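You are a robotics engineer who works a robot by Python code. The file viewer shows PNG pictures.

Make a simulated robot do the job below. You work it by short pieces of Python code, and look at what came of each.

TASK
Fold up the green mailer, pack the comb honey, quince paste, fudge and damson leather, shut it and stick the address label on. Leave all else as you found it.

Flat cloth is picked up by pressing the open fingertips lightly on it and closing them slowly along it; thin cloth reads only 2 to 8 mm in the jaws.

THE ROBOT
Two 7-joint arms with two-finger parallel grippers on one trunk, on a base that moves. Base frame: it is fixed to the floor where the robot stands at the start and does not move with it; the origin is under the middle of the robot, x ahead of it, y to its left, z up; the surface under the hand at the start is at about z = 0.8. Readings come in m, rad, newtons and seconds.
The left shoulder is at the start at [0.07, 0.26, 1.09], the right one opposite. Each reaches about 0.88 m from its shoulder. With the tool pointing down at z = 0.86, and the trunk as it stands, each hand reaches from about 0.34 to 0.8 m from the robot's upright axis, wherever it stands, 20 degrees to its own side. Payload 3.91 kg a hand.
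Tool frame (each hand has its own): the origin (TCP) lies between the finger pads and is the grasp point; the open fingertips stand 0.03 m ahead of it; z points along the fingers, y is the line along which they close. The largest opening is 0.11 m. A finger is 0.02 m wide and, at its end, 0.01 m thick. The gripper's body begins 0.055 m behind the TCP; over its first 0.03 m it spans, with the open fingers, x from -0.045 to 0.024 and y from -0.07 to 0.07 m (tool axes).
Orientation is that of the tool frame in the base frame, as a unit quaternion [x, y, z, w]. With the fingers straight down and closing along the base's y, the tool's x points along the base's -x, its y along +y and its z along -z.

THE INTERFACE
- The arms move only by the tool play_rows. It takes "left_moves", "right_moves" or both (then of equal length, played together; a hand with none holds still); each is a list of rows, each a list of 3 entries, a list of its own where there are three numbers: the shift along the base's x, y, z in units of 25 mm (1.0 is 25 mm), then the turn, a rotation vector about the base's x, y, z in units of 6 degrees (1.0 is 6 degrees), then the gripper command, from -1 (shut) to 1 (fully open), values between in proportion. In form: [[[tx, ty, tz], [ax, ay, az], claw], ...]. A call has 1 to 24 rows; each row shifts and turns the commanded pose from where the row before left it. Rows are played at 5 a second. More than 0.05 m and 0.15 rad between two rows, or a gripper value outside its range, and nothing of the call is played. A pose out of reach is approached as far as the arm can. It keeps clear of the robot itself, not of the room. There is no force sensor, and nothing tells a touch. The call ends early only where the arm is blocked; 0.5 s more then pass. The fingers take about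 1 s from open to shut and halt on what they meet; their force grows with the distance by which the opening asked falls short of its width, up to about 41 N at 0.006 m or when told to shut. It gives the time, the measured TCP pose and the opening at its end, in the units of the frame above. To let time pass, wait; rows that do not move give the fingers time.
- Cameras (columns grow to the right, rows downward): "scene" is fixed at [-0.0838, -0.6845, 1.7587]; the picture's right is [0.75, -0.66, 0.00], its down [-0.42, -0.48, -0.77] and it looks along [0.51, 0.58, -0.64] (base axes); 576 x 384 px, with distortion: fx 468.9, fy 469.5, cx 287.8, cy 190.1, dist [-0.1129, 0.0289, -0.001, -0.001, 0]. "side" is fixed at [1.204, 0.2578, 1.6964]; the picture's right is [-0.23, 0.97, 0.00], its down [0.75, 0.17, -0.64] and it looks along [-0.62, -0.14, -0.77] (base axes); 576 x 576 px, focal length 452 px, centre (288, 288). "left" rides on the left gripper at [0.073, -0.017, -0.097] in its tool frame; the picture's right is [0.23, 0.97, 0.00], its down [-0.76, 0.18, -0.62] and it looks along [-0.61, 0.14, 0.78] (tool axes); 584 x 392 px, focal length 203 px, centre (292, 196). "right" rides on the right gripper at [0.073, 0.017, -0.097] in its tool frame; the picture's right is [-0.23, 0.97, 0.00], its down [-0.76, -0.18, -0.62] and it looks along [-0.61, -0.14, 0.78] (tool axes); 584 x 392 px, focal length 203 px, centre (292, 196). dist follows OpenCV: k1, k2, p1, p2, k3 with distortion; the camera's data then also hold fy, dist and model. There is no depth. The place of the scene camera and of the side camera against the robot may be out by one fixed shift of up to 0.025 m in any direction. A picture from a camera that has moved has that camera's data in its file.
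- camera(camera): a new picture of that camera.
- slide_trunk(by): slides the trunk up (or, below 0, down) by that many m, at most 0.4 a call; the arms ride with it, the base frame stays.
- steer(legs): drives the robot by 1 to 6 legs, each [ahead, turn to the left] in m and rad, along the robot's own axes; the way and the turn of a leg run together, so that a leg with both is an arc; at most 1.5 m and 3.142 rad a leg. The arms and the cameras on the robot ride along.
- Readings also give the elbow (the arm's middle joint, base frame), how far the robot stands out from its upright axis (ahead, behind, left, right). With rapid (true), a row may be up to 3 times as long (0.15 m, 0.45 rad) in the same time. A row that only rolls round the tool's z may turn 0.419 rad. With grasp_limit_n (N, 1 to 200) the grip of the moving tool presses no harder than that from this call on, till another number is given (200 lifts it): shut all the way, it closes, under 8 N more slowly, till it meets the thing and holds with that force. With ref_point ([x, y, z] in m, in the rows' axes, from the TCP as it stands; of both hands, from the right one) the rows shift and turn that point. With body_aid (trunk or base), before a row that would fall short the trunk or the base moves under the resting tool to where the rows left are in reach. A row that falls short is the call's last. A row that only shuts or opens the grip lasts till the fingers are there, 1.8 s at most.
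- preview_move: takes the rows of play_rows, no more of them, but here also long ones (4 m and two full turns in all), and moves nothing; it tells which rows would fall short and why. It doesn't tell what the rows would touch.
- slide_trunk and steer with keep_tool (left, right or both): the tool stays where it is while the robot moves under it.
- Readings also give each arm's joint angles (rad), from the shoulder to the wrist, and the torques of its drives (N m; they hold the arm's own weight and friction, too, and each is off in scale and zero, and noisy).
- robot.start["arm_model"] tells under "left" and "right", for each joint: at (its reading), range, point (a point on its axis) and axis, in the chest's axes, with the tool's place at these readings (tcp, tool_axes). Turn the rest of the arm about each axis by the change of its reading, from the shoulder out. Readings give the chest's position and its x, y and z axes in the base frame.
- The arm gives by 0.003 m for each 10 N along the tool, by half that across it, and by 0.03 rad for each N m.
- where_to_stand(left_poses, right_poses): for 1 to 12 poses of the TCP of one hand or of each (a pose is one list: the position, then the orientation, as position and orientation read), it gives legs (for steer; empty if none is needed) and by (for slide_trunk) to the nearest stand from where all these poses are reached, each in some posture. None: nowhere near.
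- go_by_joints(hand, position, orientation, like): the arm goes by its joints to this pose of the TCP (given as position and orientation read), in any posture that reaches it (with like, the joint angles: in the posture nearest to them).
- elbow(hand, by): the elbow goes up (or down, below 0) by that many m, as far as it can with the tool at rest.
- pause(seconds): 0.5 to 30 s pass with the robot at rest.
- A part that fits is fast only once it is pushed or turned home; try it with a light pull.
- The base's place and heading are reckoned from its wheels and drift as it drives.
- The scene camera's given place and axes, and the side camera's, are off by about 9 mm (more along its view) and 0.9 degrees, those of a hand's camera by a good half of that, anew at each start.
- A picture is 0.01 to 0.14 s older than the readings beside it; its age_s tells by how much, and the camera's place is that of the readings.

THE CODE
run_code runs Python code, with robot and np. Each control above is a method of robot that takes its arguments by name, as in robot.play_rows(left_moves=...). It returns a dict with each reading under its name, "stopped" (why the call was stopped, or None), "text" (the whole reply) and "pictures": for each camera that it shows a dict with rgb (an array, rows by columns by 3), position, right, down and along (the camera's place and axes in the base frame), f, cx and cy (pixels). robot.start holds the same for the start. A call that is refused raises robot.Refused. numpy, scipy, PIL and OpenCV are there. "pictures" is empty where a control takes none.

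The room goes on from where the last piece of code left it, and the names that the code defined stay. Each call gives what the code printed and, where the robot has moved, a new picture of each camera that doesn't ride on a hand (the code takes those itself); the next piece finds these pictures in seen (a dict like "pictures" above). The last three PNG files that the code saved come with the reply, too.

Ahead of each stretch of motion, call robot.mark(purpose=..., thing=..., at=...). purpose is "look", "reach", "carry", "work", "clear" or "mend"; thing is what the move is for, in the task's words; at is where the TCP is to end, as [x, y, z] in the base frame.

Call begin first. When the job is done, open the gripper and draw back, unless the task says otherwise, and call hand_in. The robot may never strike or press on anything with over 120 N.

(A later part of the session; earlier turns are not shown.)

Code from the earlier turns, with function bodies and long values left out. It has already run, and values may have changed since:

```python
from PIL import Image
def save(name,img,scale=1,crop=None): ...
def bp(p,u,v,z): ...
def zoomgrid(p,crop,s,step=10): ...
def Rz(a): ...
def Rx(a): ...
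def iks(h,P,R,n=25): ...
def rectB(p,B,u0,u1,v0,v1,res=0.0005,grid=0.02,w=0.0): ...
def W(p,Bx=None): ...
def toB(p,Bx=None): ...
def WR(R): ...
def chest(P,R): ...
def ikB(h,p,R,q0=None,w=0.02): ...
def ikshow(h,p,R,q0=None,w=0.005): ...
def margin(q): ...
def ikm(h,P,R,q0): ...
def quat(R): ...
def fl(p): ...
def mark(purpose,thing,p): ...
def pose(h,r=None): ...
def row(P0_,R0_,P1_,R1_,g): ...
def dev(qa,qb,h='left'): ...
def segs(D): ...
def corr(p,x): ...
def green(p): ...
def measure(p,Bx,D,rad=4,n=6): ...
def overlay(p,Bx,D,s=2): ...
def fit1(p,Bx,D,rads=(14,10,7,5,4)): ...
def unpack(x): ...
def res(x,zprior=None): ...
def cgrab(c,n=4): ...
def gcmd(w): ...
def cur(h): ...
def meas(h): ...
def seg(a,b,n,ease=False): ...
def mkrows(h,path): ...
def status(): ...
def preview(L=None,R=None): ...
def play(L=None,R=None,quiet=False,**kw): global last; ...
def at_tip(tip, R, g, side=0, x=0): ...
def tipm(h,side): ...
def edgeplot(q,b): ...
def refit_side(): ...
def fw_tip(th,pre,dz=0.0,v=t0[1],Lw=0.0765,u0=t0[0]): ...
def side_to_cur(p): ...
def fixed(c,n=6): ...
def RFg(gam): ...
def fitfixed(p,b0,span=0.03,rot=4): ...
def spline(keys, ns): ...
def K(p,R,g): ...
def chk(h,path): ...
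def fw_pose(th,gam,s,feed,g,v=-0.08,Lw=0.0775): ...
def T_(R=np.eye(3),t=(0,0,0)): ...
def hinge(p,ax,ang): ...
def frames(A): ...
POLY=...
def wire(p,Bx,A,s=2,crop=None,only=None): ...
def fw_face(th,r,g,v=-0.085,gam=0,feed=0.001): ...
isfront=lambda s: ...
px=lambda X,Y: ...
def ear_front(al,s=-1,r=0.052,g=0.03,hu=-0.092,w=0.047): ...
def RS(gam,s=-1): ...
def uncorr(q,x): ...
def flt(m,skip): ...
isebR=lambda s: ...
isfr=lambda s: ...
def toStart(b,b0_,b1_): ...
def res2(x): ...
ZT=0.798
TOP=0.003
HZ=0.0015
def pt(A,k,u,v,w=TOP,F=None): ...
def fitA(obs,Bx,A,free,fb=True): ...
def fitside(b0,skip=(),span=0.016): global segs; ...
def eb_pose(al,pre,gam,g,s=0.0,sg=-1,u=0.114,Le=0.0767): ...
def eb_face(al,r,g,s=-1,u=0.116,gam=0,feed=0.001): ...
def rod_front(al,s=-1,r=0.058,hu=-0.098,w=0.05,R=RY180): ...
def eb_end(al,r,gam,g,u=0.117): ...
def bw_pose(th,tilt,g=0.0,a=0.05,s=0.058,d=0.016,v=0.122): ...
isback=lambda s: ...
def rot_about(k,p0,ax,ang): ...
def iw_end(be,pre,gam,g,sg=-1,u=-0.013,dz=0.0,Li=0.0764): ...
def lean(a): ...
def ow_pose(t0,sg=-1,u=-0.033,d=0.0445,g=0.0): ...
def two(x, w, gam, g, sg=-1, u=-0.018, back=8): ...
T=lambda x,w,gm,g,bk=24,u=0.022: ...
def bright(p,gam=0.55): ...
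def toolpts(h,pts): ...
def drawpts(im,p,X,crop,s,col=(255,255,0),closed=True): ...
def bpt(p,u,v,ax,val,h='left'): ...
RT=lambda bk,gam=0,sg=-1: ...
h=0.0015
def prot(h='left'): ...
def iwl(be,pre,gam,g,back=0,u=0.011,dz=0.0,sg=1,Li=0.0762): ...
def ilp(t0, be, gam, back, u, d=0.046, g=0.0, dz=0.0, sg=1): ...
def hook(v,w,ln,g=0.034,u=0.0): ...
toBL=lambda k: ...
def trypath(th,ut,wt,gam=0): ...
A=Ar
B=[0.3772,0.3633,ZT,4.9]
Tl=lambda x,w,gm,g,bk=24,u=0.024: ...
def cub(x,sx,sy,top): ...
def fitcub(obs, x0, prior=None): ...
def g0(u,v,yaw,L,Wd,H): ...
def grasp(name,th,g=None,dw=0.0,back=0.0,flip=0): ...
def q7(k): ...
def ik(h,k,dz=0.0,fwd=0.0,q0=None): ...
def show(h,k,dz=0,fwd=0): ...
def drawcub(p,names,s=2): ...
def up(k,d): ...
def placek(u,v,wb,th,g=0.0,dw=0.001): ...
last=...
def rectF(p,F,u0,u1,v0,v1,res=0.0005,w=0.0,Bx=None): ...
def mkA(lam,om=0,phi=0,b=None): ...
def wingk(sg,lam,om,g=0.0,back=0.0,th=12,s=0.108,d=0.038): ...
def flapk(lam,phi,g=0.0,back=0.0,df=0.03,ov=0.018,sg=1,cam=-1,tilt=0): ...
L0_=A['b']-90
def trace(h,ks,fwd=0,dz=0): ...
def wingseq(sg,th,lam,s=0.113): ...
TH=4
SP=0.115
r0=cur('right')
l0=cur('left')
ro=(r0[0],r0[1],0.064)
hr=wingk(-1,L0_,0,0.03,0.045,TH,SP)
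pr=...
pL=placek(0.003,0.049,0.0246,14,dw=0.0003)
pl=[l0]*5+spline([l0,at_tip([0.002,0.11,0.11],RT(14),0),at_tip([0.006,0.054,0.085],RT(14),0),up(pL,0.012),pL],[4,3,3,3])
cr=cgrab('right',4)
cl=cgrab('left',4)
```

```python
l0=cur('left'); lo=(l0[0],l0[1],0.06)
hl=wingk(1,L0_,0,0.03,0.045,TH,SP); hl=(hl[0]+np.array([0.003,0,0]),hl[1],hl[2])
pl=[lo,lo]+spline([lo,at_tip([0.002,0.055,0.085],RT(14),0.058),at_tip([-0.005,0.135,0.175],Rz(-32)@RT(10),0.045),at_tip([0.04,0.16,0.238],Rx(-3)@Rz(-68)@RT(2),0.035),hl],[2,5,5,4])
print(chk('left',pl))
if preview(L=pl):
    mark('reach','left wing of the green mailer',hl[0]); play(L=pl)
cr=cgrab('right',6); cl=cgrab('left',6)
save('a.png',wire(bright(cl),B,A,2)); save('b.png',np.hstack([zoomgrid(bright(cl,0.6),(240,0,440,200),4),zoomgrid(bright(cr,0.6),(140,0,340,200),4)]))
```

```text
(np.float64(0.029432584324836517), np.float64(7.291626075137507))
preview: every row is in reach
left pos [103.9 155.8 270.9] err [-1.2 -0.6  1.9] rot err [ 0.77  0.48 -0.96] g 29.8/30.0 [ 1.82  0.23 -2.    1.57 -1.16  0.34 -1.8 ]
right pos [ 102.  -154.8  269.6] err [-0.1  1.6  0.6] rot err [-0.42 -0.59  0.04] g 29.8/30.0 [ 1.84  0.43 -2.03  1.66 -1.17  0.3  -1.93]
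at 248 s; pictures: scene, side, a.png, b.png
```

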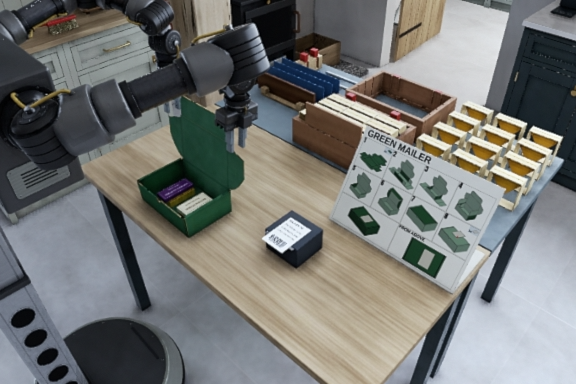

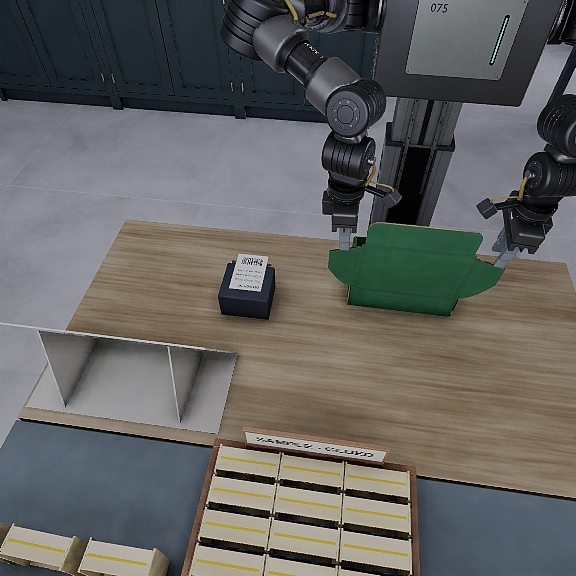

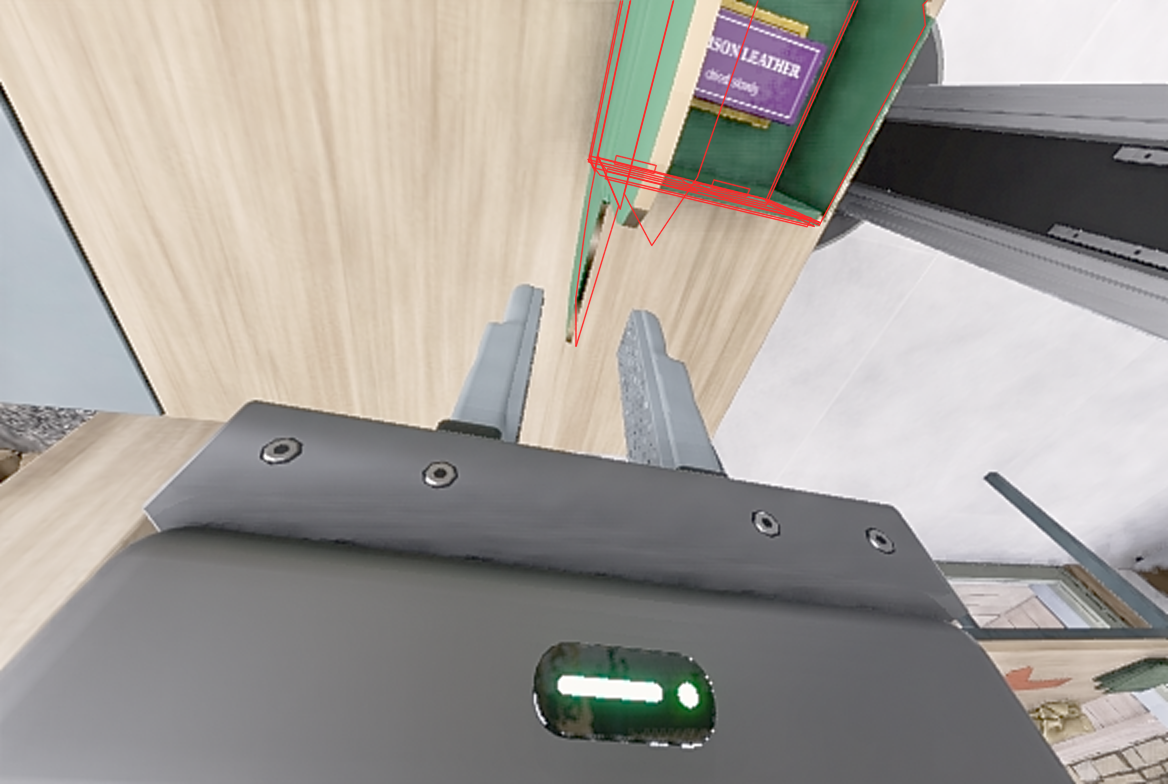

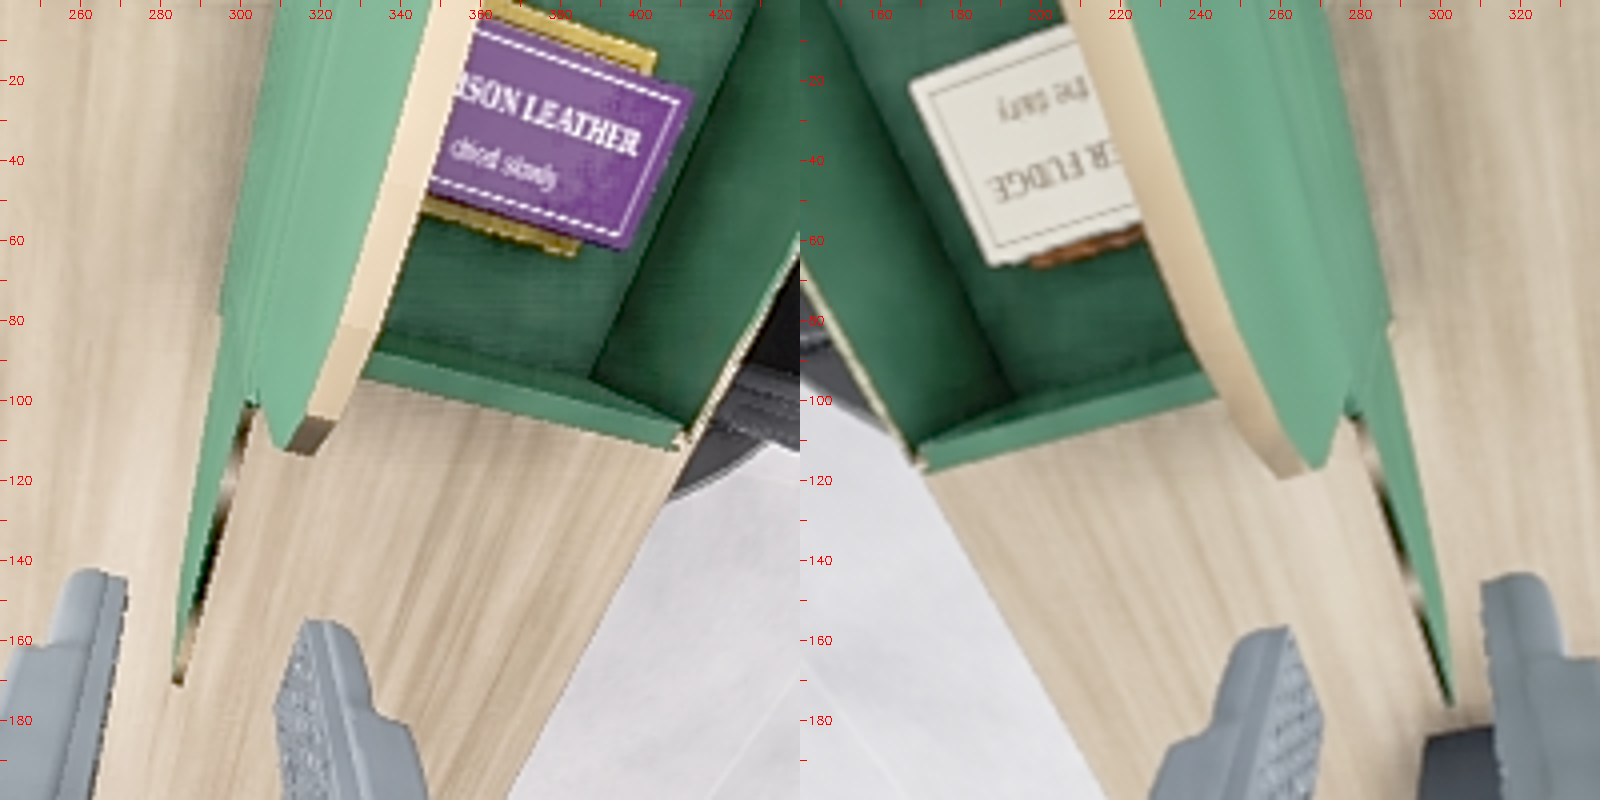

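```python
ol=[(cl,'wL',286,180.7,284.3,171,h),(cl,'wL',310.7,113,302.8,101.5,h),(cl,'f',-157.6,122,411.5,109.5,h),(cl,'base',82.5,125,295,79.5,0.001),(cl,'base',-79.5,116.5,387.5,95,0.003)]
orr=[(cr,'wR',286,-180.7,302.5,177,h),(cr,'wR',310.7,-113,278,104,h),(cr,'f',-157.6,-122,169,116,h),(cr,'base',82.5,-125,288,81,0.001),(cr,'base',-79.5,-116.5,193.5,99.5,0.003)]
Bj,Aj=fitA(ol+orr,B,A,['lid','f'])
for o,sg in ((ol,1),(orr,-1)):
    p=o[0][0]
    for k,q,px in ((o[0][1],o[0][2:4],o[0][4:6]),(o[1][1],o[1][2:4],o[1][4:6])):
        m=pt(A,k,*q,h); X=toB(bp(p,*px,ZT+m[2])); print(sg,q,np.round(m*1e3,1),np.round((X-m)*1e3,1))
```

```text
[0.3762 0.3602 0.798  5.1007] {'lid': -1.6, 'f': 88.2} [ 1.  -0.9  1.5 -4.5 -0.4  0.8 -0.4 -0.6 -1.   0.5 -2.  -1.1  0.6 -4.3 -0.2  0.3 -0.2 -0.1  0.7  1. ]
1 (286, 180.7) [ 97.1 180.7 205.9] [ 2.4 -1.7  0. ]
1 (310.7, 113) [ 99.  113.  230.5] [ 3.   0.1 -0. ]
-1 (286, -180.7) [  97.1 -180.7  205.9] [ 4.5 -3.9  0. ]
-1 (310.7, -113) [  99.  -113.   230.5] [ 2.4 -4.8 -0. ]
at 248 s; pictures: none, as the robot has not moved
```

```python
print(POLY)
print(L0_,TH,SP,HZ,TOP)
status()
ps=fixed('side'); pc=fixed('scene')
save('a.png',wire(ps,B,A,2)); save('b.png',wire(pc,B,A,2))
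```

```text
{'base': [(-81, -125), (81, -125), (81, 125), (-81, 125)], 'f': [(-81, -122), (-157.6, -122), (-157.6, -10), (-147.6, 0), (-157.6, 10), (-157.6, 122), (-81, 122)], 'b': [(81, -122), (157.5, -122), (157.5, 122), (81, 122)], 'lid': [(157.5, -113), (316, -113), (316, 113), (157.5, 113)], 'flap': [(316, -108.4), (372, -108.4), (386.8, -94), (386.8, 94), (372, 108.4), (316, 108.4)], 'efL': [(-85, 122), (-85, 196), (-88, 198.6), (-140, 198.6), (-151.6, 175), (-155.4, 122)], 'ebL': [(85, 122), (85, 196), (88, 198.6), (140, 198.6), (151.6, 175), (155.4, 122)], 'oL': [(-81.5, 125), (81.5, 125), (81.5, 201.5), (-81.5, 201.5)], 'sL': [(-77.3, 201.5), (77.3, 201.5), (77.3, 207.5), (-77.3, 207.5)], 'iL': [(-77.3, 207.5), (77.3, 207.5), (75, 283.4), (-75, 283.4)], 'wL': [(161, 113), (166, 135), (185, 153), (228, 180.7), (286, 180.7), (310.7, 113)], 'efR': [(-85, -122), (-85, -196), (-88, -198.6), (-140, -198.6), (-151.6, -175), (-155.4, -122)], 'ebR': [(85, -122), (85, -196), (88, -198.6), (140, -198.6), (151.6, -175), (155.4, -122)], 'oR': [(-81.5, -125), (81.5, -125), (81.5, -201.5), (-81.5, -201.5)], 'sR': [(-77.3, -201.5), (77.3, -201.5), (77.3, -207.5), (-77.3, -207.5)], 'iR': [(-77.3, -207.5), (77.3, -207.5), (75, -283.4), (-75, -283.4)], 'wR': [(161, -113), (166, -135), (185, -153), (228, -180.7), (286, -180.7), (310.7, -113)]}
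-4.5 4 0.115 0.0015 0.003
left pos [103.9 155.8 270.9] err [-1.2 -0.6  1.9] rot err [ 0.77  0.48 -0.96] g 29.8/30.0 [ 1.82  0.23 -2.    1.57 -1.16  0.34 -1.8 ]
right pos [ 102.  -154.8  269.6] err [-0.1  1.6  0.6] rot err [-0.42 -0.59  0.04] g 29.8/30.0 [ 1.84  0.43 -2.03  1.66 -1.17  0.3  -1.93]
at 248 s; pictures: a.png, b.png
```

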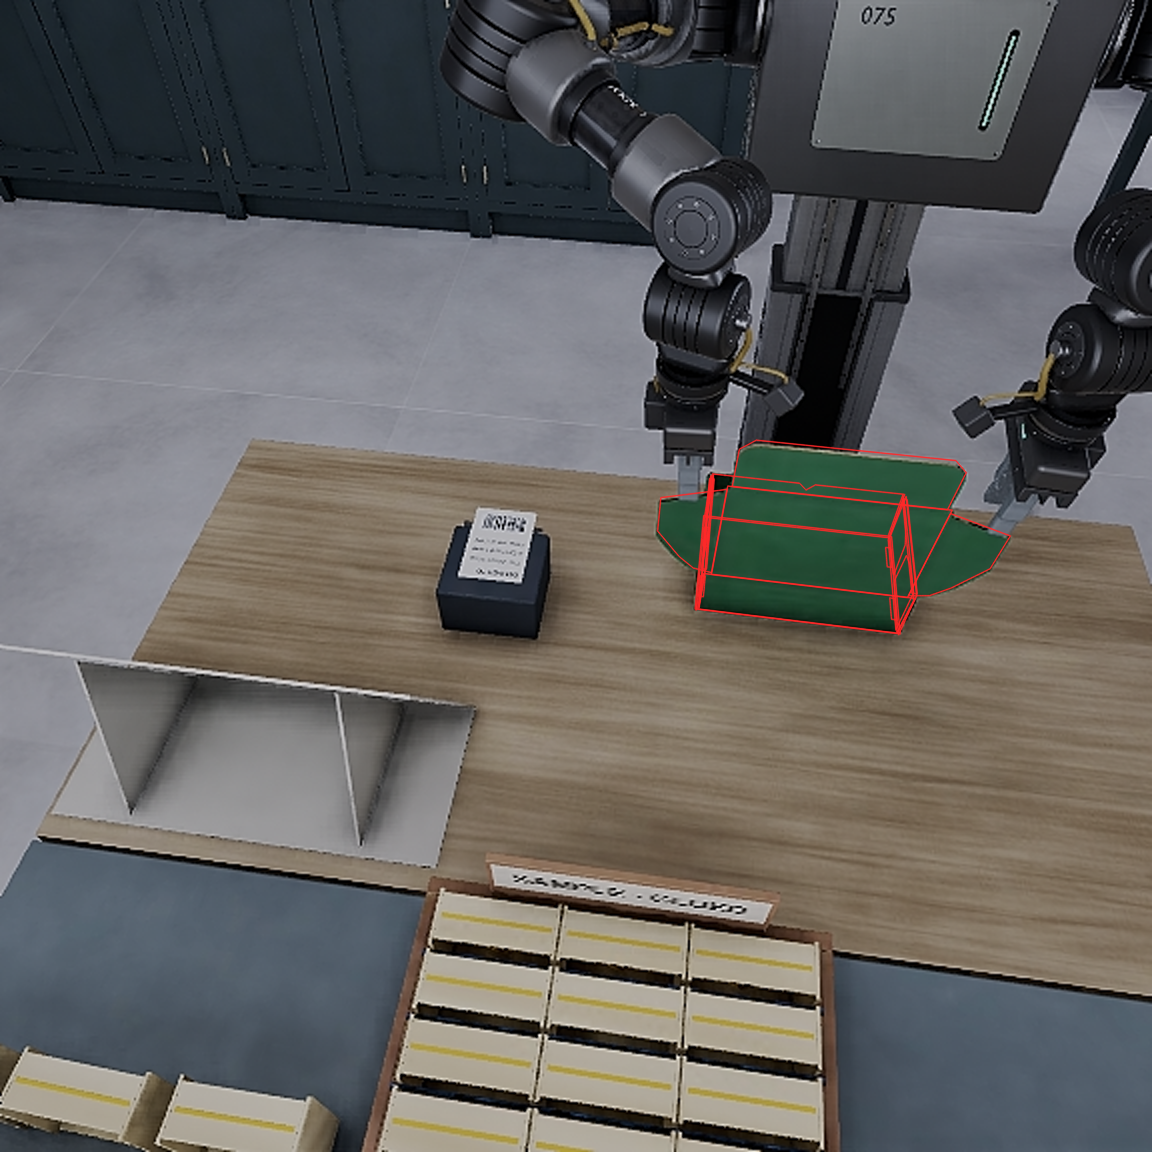

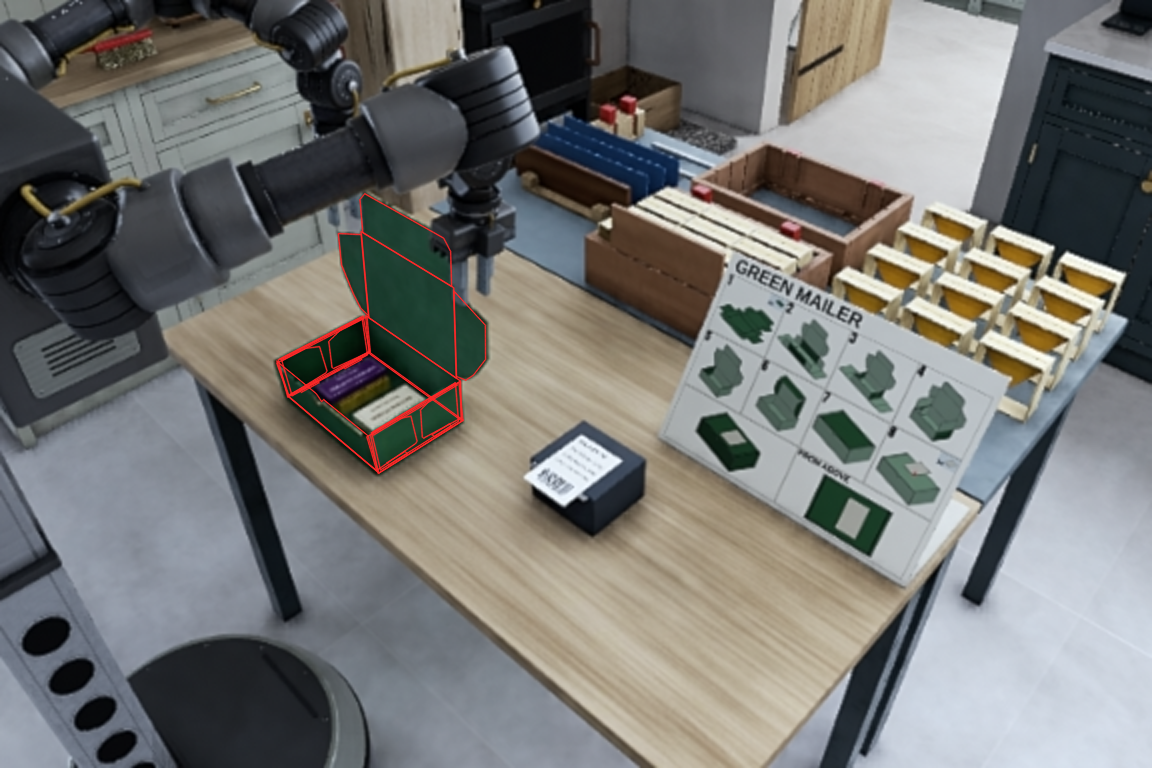

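```python
def sh(k,d): return (k[0]+np.array(d,float),k[1],k[2])
fw=Rz(-B[3])@np.array(last['chest axes'][0]); print(fw)
for back in (0.06,0.09,0.12):
    print('== back',back)
    for hh,sg in (('left',1),('right',-1)):
        ks=[('hover',wingk(sg,L0_,0,0.03,0.045,TH,SP)),('pinch',wingk(sg,L0_,0,0,0,TH,SP))]+[('om%d'%o,wingk(sg,L0_,o,0,0,TH,SP)) for o in (45,90)]+[('lam%d'%l,wingk(sg,l,90,0,0,TH,SP)) for l in (15,28,38,45)]
        print(hh); trace(hh,ks,fwd=-back)
    P={}
    for hh,sg in (('L',1),('R',-1)):
        ks=[wingk(sg,L0_,0,0.03,0.045,TH,SP),wingk(sg,L0_,0,0,0,TH,SP)]+[wingk(sg,L0_,o,0,0,TH,SP) for o in (22,45,67,90)]+[wingk(sg,l,90,0,0,TH,SP) for l in (5,15,22,28,33,38,42,45)]
        P[hh]=[sh(k,fw*back) for k in ks]
    preview(P['L'],P['R'])
```

```text
[ 0.9999 -0.012  -0.0002]
== back 0.06
left
   hover [ 1.84  0.13 -2.15  1.29 -1.08  0.5  -1.94] e0.0/0.0 m0.39
   pinch [ 1.74  0.13 -2.12  1.26 -1.07  0.41 -1.95] e0.0/0.0 m0.39
   om45 [ 1.75  0.16 -2.07  1.44 -1.09  0.27 -1.04] e0.0/0.0 m0.38
   om90 [ 1.77  0.07 -2.08  1.45 -1.1   0.26 -0.17] e0.0/0.0 m0.37
   lam15 [ 1.75  0.09 -2.08  1.89 -1.11 -0.3   0.21] e0.0/0.0 m0.35
   lam28 [ 1.73 -0.06 -2.22  2.05 -1.2  -0.63  0.56] e0.0/0.0 m0.27
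   lam38 [ 1.68 -0.28 -2.4   2.09 -1.36 -0.81  0.97] e0.1/0.1 m0.11
   lam45 [ 1.61 -0.4  -2.53  2.06 -1.47 -0.88  1.21] e4.1/2.0 m0.00
right
   hover [ 1.85  0.3  -2.18  1.34 -1.09  0.48 -2.09] e0.0/0.0 m0.38
   pinch [ 1.75  0.3  -2.15  1.32 -1.08  0.4  -2.1 ] e0.0/0.0 m0.39
   om45 [ 1.76  0.35 -2.09  1.52 -1.1   0.25 -1.19] e0.0/0.0 m0.37
   om90 [ 1.78  0.27 -2.1   1.57 -1.1   0.21 -0.3 ] e0.0/0.0 m0.36
   lam15 [ 1.74  0.35 -2.08  2.01 -1.1  -0.37  0.03] e0.0/0.0 m0.36
   lam28 [ 1.7   0.24 -2.22  2.18 -1.16 -0.77  0.33] e0.1/0.0 m0.31
   lam38 [ 1.67 -0.04 -2.49  2.23 -1.3  -1.03  0.86] e0.2/0.1 m0.07
   lam45 [ 1.59 -0.11 -2.57  2.2  -1.47 -1.12  1.09] e7.5/3.7 m0.00
preview: left hand would fall short: row 14 (row 14: joint 2, 3, 5 at its end (1 is at the shoulder); short by 0.004 m and 0.035 rad; another posture of the arm reaches the last pose; with body_aid the robot looks for a place from which the rows are in reach)
right hand would fall short: row 13, 14 (row 13: joint 3, 5 at its end (1 is at the shoulder); short by 0.003 m and 0.017 rad; another posture of the arm reaches the last pose; with body_aid the robot looks for a place from which the rows are in reach)
== back 0.09
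left
   hover [ 1.82  0.06 -2.21  1.09 -1.08  0.6  -2.04] e0.0/0.0 m0.36
   pinch [ 1.72  0.06 -2.18  1.06 -1.08  0.52 -2.06] e0.0/0.0 m0.39
   om45 [ 1.73  0.11 -2.09  1.27 -1.1   0.34 -1.14] e0.0/0.0 m0.37
   om90 [ 1.75  0.03 -2.1   1.29 -1.11  0.32 -0.28] e0.0/0.0 m0.35
   lam15 [ 1.73  0.1  -2.06  1.77 -1.11 -0.27  0.09] e0.0/0.0 m0.36
   lam28 [ 1.7   0.01 -2.16  1.95 -1.17 -0.62  0.38] e0.0/0.0 m0.29
   lam38 [ 1.65 -0.16 -2.32  2.   -1.3  -0.83  0.73] e0.1/0.0 m0.17
   lam45 [ 1.6  -0.33 -2.49  1.99 -1.44 -0.91  1.07] e0.2/0.1 m0.02
right
   hover [ 1.83  0.22 -2.24  1.16 -1.09  0.57 -2.18] e0.0/0.0 m0.33
   pinch [ 1.74  0.23 -2.2   1.13 -1.08  0.49 -2.2 ] e0.0/0.0 m0.37
   om45 [ 1.75  0.3  -2.1   1.36 -1.11  0.31 -1.29] e0.0/0.0 m0.36
   om90 [ 1.76  0.23 -2.11  1.41 -1.11  0.27 -0.39] e0.0/0.0 m0.35
   lam15 [ 1.72  0.36 -2.05  1.9  -1.09 -0.33 -0.08] e0.0/0.0 m0.37
   lam28 [ 1.66  0.32 -2.13  2.08 -1.13 -0.73  0.15] e0.0/0.0 m0.33
   lam38 [ 1.62  0.16 -2.32  2.14 -1.23 -1.02  0.48] e0.1/0.0 m0.24
   lam45 [ 1.58 -0.1  -2.57  2.13 -1.45 -1.14  1.04] e0.4/0.2 m0.00
preview: every row is in reach
== back 0.12
left
   hover [ 1.79 -0.04 -2.33  0.86 -1.05  0.76 -2.12] e0.1/0.0 m0.23
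   pinch [ 1.7  -0.05 -2.3   0.82 -1.05  0.68 -2.14] e0.1/0.0 m0.26
   om45 [ 1.71  0.05 -2.12  1.08 -1.11  0.42 -1.26] e0.0/0.0 m0.35
   om90 [ 1.72 -0.03 -2.13  1.09 -1.13  0.39 -0.4 ] e0.0/0.0 m0.34
   lam15 [ 1.7   0.11 -2.03  1.65 -1.11 -0.23 -0.03] e0.0/0.0 m0.36
   lam28 [ 1.66  0.07 -2.1   1.84 -1.15 -0.6   0.22] e0.0/0.0 m0.31
   lam38 [ 1.61 -0.05 -2.23  1.91 -1.25 -0.84  0.49] e0.1/0.0 m0.21
   lam45 [ 1.57 -0.18 -2.37  1.9  -1.37 -0.96  0.78] e0.1/0.1 m0.09
right
   hover [ 1.8   0.12 -2.34  0.93 -1.07  0.72 -2.27] e0.1/0.0 m0.23
   pinch [ 1.71  0.13 -2.29  0.9  -1.06  0.64 -2.28] e0.0/0.0 m0.27
   om45 [ 1.73  0.23 -2.13  1.17 -1.12  0.39 -1.39] e0.0/0.0 m0.35
   om90 [ 1.74  0.18 -2.13  1.23 -1.13  0.34 -0.5 ] e0.0/0.0 m0.34
   lam15 [ 1.69  0.36 -2.02  1.77 -1.09 -0.29 -0.19] e0.0/0.0 m0.38
   lam28 [ 1.62  0.36 -2.05  1.97 -1.11 -0.7  -0.02] e0.0/0.0 m0.35
   lam38 [ 1.54  0.31 -2.13  2.05 -1.17 -1.    0.16] e0.1/0.0 m0.29
   lam45 [ 1.5   0.21 -2.25  2.05 -1.3  -1.19  0.42] e0.2/0.1 m0.17
preview: every row is in reach
at 248 s; pictures: scene, side
```

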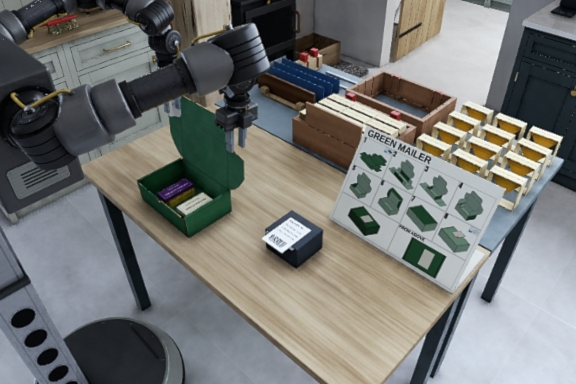

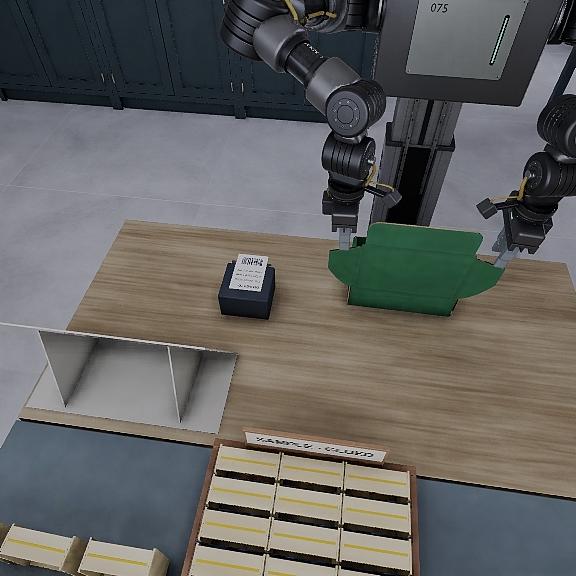

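```python
kR=wingk(-1,L0_,0,0.03,0.045,TH,SP)
mark('reach','green mailer',kR[0])
last=robot.steer(legs=[[-0.105,0.0]],keep_tool='both'); print(last['text'][:900])
status()
PL=cgrab('left'); PR=cgrab('right')
save('a.png',wire(PL,B,A,2)); save('b.png',wire(PR,B,A,2))
```

```text
time: 251.1
left_position: [0.4679, 0.5269, 1.0678]
left_orientation: [0.731, -0.68, -0.008, 0.05]
left_gripper_width: 0.0298
left_joint angles: [1.778, -0.007, -2.225, 0.913, -1.152, 0.66, -2.171]
left_joint torques: [37.24, 1.66, 5.08, -2.86, -0.11, -0.04, -0.05]
left_elbow: [0.2599, 0.6317, 1.3857]
right_position: [0.4918, 0.215, 1.0671]
right_orientation: [0.677, 0.734, -0.004, -0.047]
right_gripper_width: 0.0298
right_joint angles: [1.791, 0.19, -2.185, 1.03, -1.171, 0.565, -2.281]
right_joint torques: [20.96, 0.13, 4.76, -1.63, 0.05, 0.05, -0.13]
right_elbow: [0.2936, 0.0937, 1.3903]
trunk travel left (down, up): [-0.837, 0.103]
robot x, y, heading: [-0.1673, 0.3654, 0.069]
stands out: [0.717, 0.284, 0.329, 0.392]
chest position: [-0.1667, 0.3684, 1.3265]
chest axes: [[0.9974, 0.0718, -0.0006], [-0.0718, 0.9974, 0.0002], [0.0007, -0.0002, 1.0]]
left pos [104.3 155.3 269.8] err [-0.7 -1.1  0.8] rot err [ 0.76  0.31 -0.96] g 29.8/30.0 [ 1.78 -0.01 -2.22  0.91 -1.15  0.66 -2.17]
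right pos [ 101.5 -157.5  269.1] err [-0.5 -1.2  0.1] rot err [-0.34 -0.51 -0.12] g 29.8/30.0 [ 1.79  0.19 -2.18  1.03 -1.17  0.56 -2.28]
at 251 s; pictures: scene, side, a.png, b.png
```

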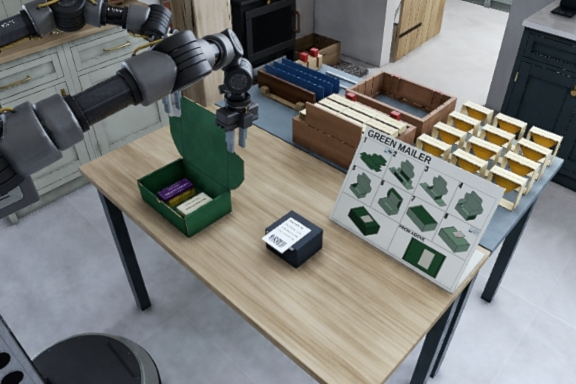

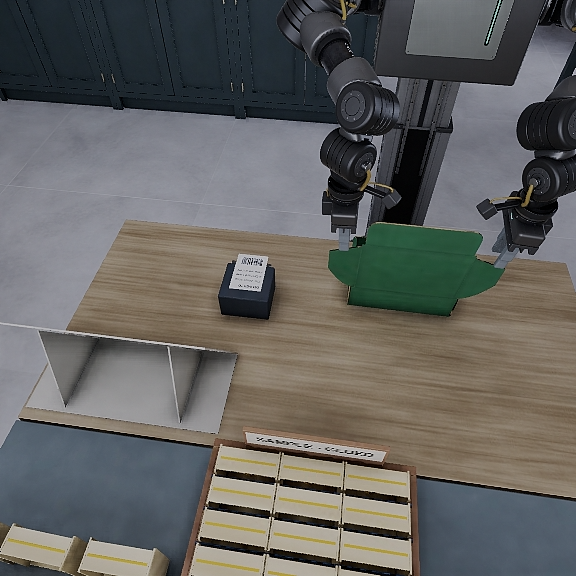

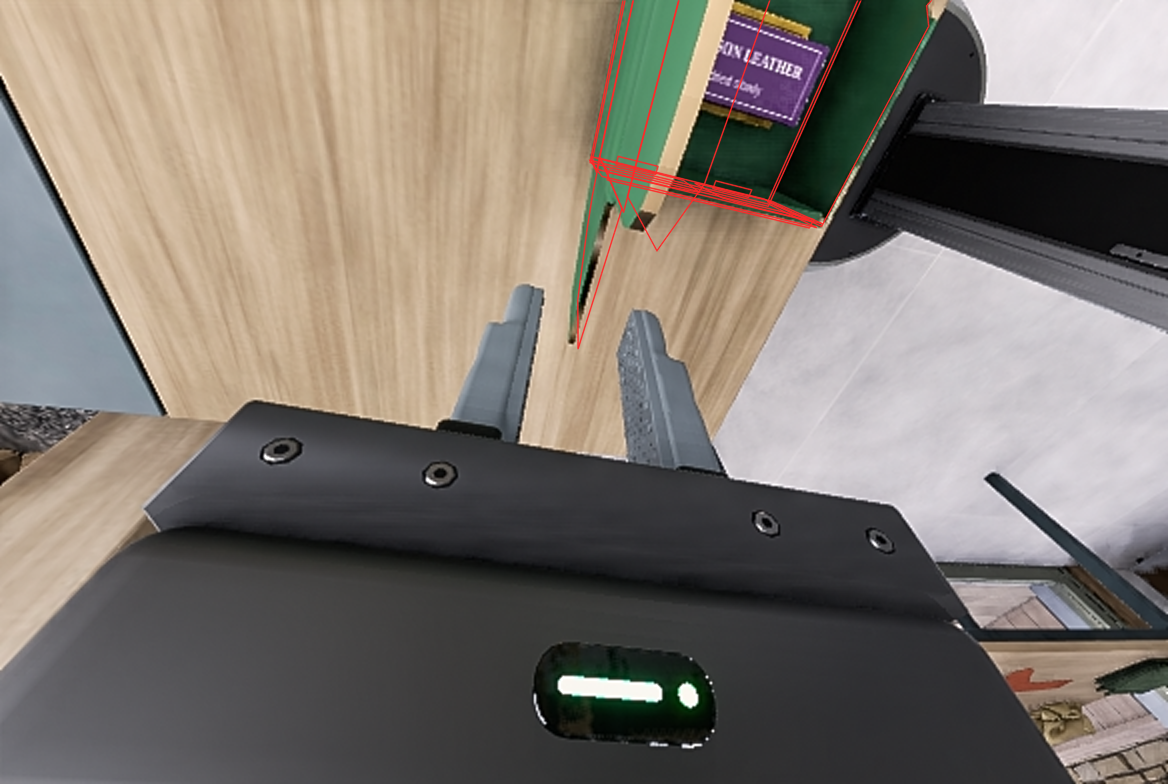

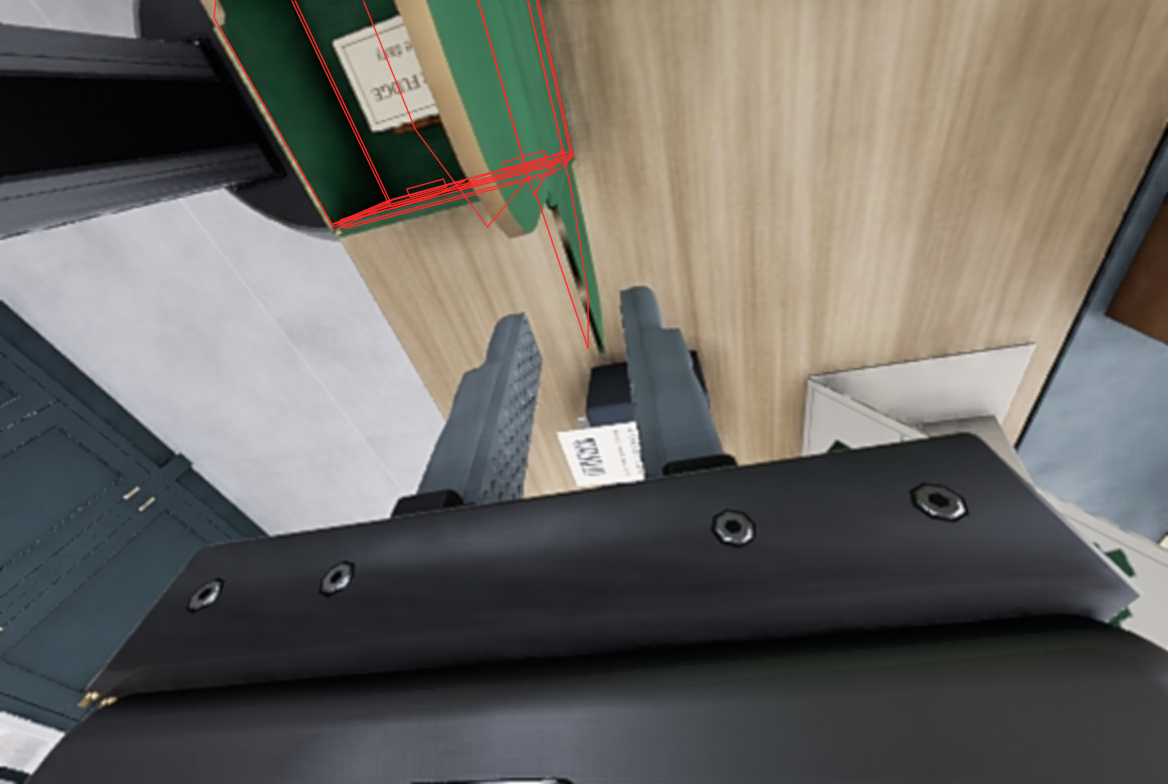

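```python
Image.fromarray(zoomgrid(PL,(270,50,430,190),7)).save('a.png')
Image.fromarray(zoomgrid(PR,(150,50,320,190),7)).save('b.png')
```

```text
at 251 s; pictures: a.png, b.png
```

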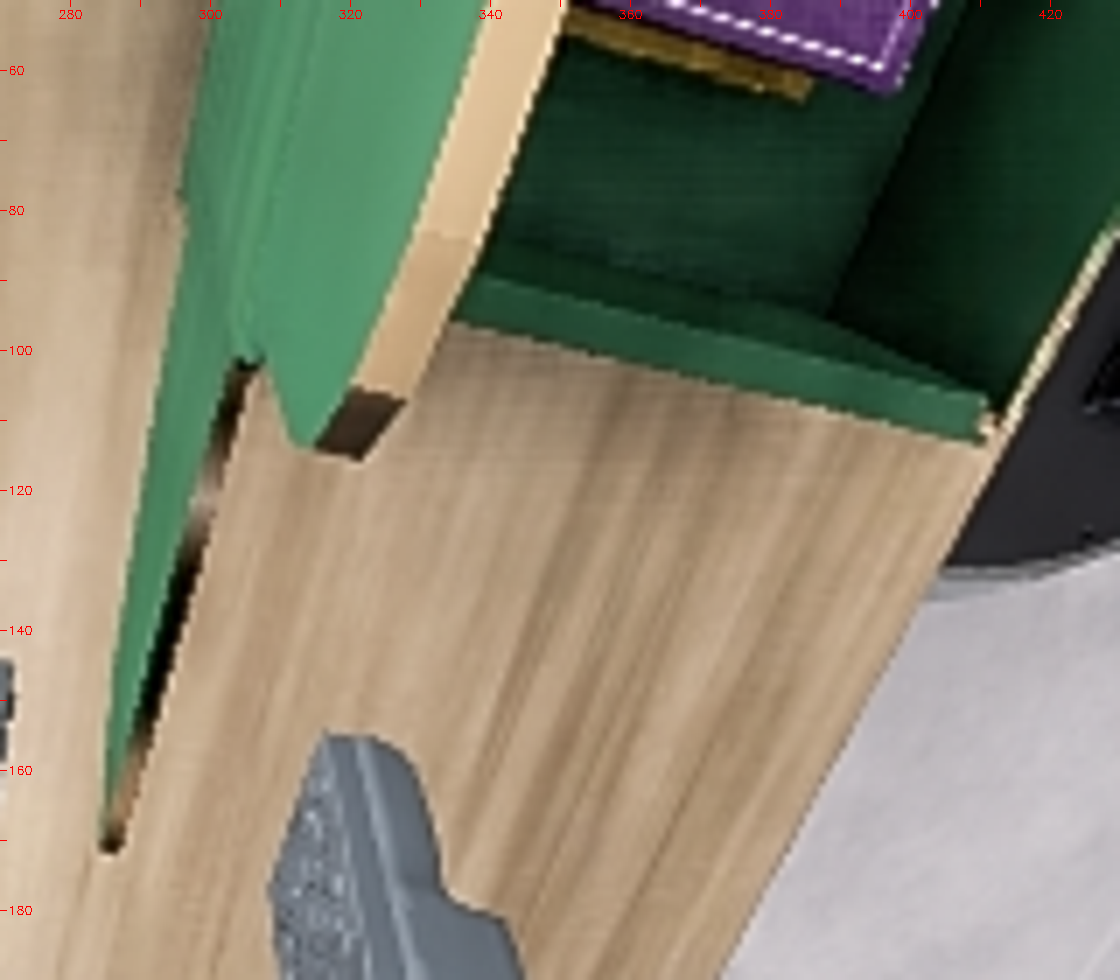

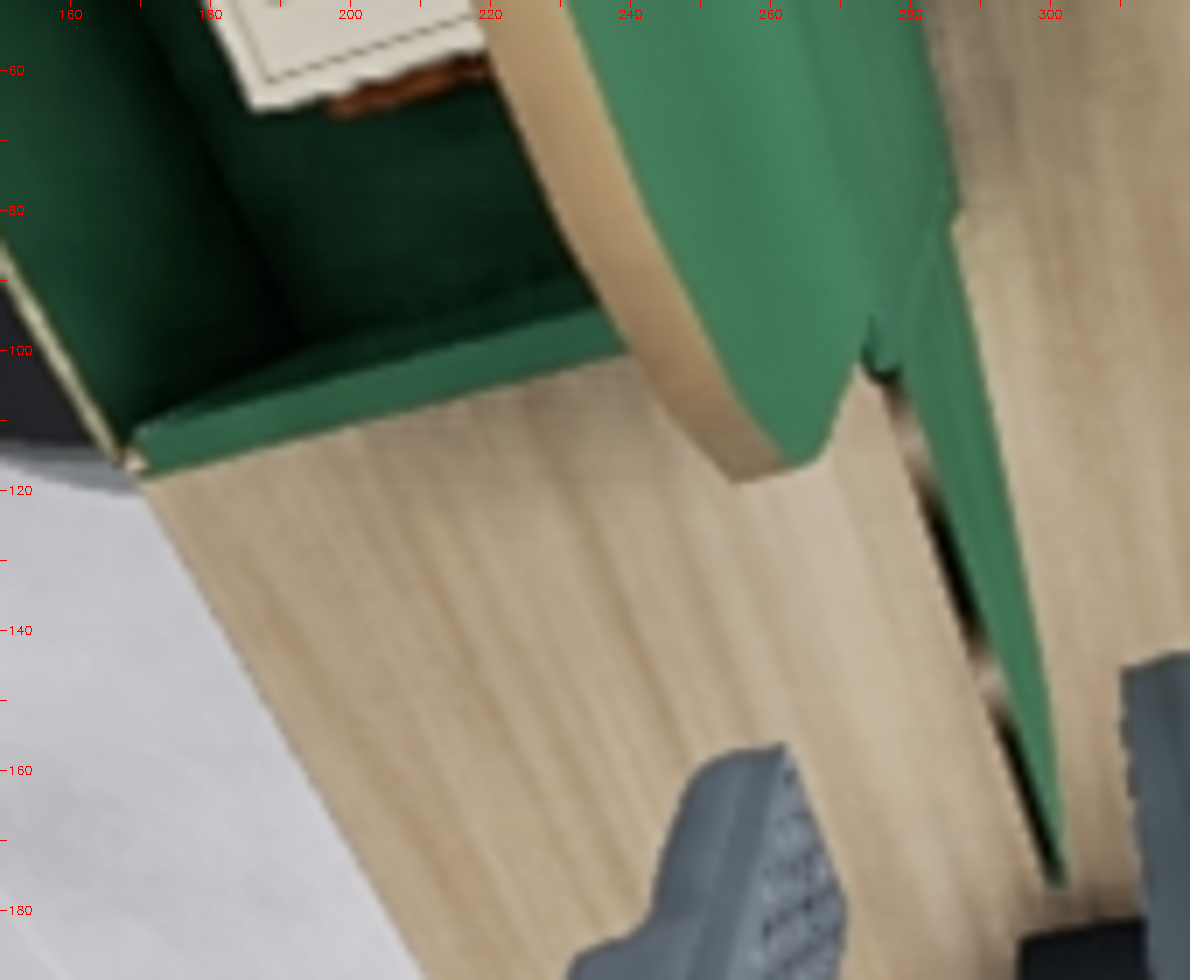

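```python
obs=[(PL,'wL',286,180.7,285.8,171.5,0.0015),(PL,'wL',310.7,113,305,101.5,0.0015),(PL,'oL',-81.5,203,410.5,113.5,0.0),
     (PR,'wR',286,-180.7,301,176.5,0.0015),(PR,'wR',310.7,-113,276,103.5,0.0015),(PR,'oR',-81.5,-203,170,118.5,0.0),
     (PL,'lid',157.5,122,296,80,0.0),(PR,'lid',157.5,-122,287,81,0.0)]
B2,A2=fitA(obs,B,A,['lid'])
B3,A3=fitA(obs,B,A,['lid','b','oR','oL'])
for p,sg,n in ((PL,1,'wL'),(PR,-1,'wR')):
    o=[x for x in obs if x[0] is p and x[1]==n]
    for x in o:
        X=pt(A,n,x[2],x[3],0.0015); Y=toB(bp(p,x[4],x[5],ZT+X[2]))
        print(n,np.round(X*1e3,1),np.round(Y*1e3,1),np.round((Y-X)*1e3,1))
```

```text
[0.3782 0.3602 0.798  4.9935] {'lid': -0.7} [ 0.2 -0.6  1.3 -3.5 -1.8  0.3 -1.5 -0.3  0.3 -3.8  1.6  0.3  0.1  2.9 -0.2  3.3]
[0.3763 0.3601 0.798  4.9887] {'lid': 2.1, 'b': 83.1, 'oR': 90.6, 'oL': 90.8} [ 0.1 -0.7  1.4 -3.6 -0.3 -0.2 -1.4 -0.4  0.2 -3.9  0.1 -0.1 -0.9  2.6  0.8  3. ]
wL [ 97.1 180.7 205.9] [ 99.2 178.3 205.9] [ 2.2 -2.4  0. ]
wL [ 99.  113.  230.5] [101.8 112.2 230.5] [ 2.8 -0.8 -0. ]
wR [  97.1 -180.7  205.9] [ 101.  -184.1  205.9] [ 3.9 -3.4  0. ]
wR [  99.  -113.   230.5] [ 101.1 -117.9  230.5] [ 2.1 -4.9 -0. ]
at 251 s; pictures: none, as the robot has not moved
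```

```python
B=[0.3775,0.3603,0.798,5.0]; L0_=-5.5
kL=wingk(1,L0_,0,0.02,0,TH,SP); kR=wingk(-1,L0_,0,0.02,0,TH,SP)
kL=sh(kL,(0.0005,0.001,-0.001)); kR=sh(kR,(0.0005,0,0))
mark('reach','green mailer',kR[0])
pl=seg(cur('left'),kL,4,'out'); pr=seg(cur('right'),kR,4,'out')
pl+=[(kL[0],kL[1],0.0)]; pr+=[(kR[0],kR[1],0.0)]
play(pl,pr,grasp_limit_n=20)
PL=cgrab('left'); PR=cgrab('right')
save('a.png',wire(PL,B,mkA(L0_),2,(150,0,450,260))); save('b.png',wire(PR,B,mkA(L0_),2,(150,0,450,260)))
```

```text
left pos [100.6 153.7 223.2] err [-1.  -0.5  0.2] rot err [ 0.7  -0.11 -0.92] g 2.3/0.0 [ 1.7  -0.02 -2.24  0.88 -1.1   0.62 -2.15]
right pos [ 100.5 -153.9  224.9] err [-1.1 -0.7  0.9] rot err [-0.45 -0.38 -0.01] g 2.4/0.0 [ 1.71  0.17 -2.21  0.97 -1.13  0.56 -2.3 ]
at 254 s; pictures: scene, side, a.png, b.png
```

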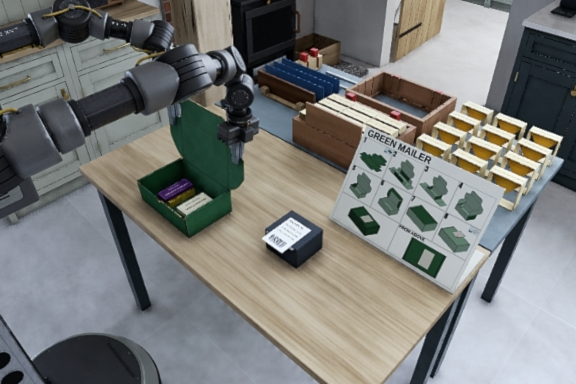

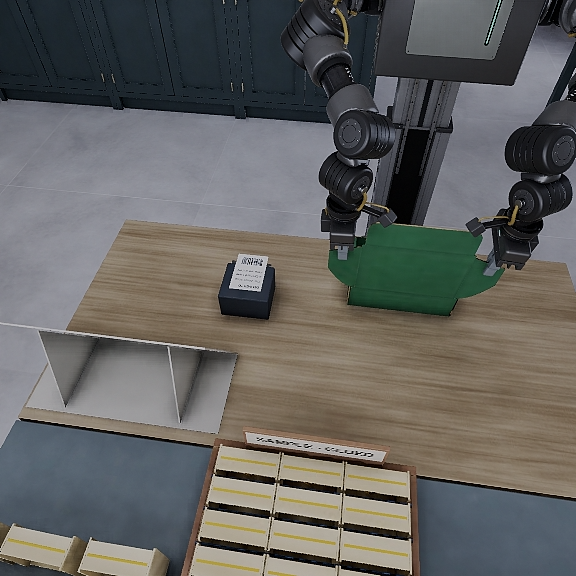

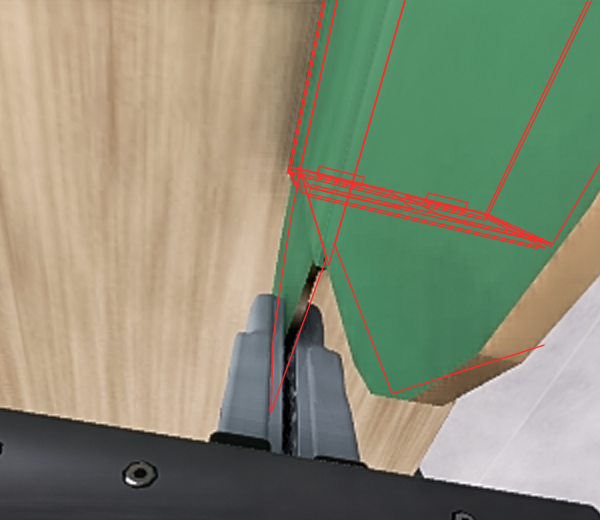

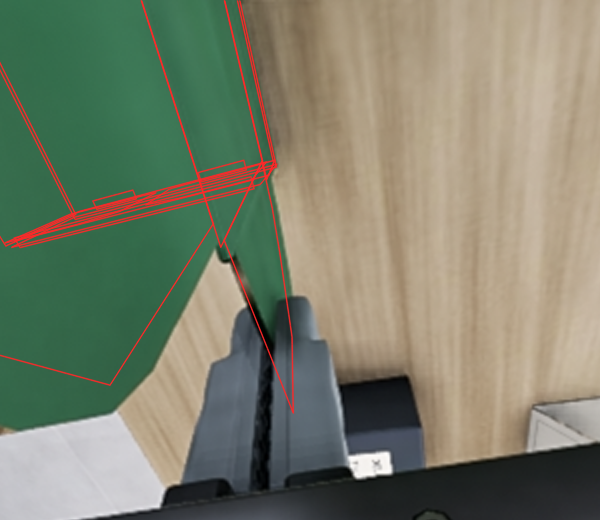

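```python
def wl(lam,om,g=0.0,back=0.0): return sh(wingk(1,lam,om,g,back,TH,SP-0.001,0.039),(0.0,0,0))
def wr(lam,om,g=0.0,back=0.0): return sh(wingk(-1,lam,om,g,back,TH,SP,0.037),(0.0,-0.001,0))
n=12; ss=np.arange(1,n+1)/n
oms=91*ss; lams=L0_+(6-L0_)*np.clip((ss-0.4)/0.6,0,1)**2
pl=[wl(l,o) for l,o in zip(lams,oms)]; pr=[wr(l,o) for l,o in zip(lams,oms)]
print(chk('left',pl),chk('right',pr))
if preview(pl,pr):
    mark('work','green mailer',pr[-1][0])
    play(pl,pr)
    PL=cgrab('left'); PR=cgrab('right'); a=mkA(6,91)
    save('a.png',wire(PL,B,a,2)); save('b.png',wire(PR,B,a,2)); save('c.png',wire(fixed('scene'),B,a,4,(110,60,290,260)))
```

```text
(np.float64(0.009777770985352693), np.float64(8.144350138589827)) (np.float64(0.009642560866528788), np.float64(8.144350138589825))
preview: every row is in reach
left pos [ 29.  114.1 218.8] err [-1.8  1.8  0.2] rot err [ 0.    0.47 -0.71] g 2.1/0.0 [ 1.66  0.12 -1.91  1.49 -1.22 -0.05 -0.18]
right pos [  31.8 -114.   221.3] err [-0.8 -0.7  1.5] rot err [-0.17  0.36 -0.45] g 2.4/0.0 [ 1.65  0.35 -1.88  1.6  -1.23 -0.1  -0.31]
at 257 s; pictures: scene, side, a.png, b.png, c.png
```

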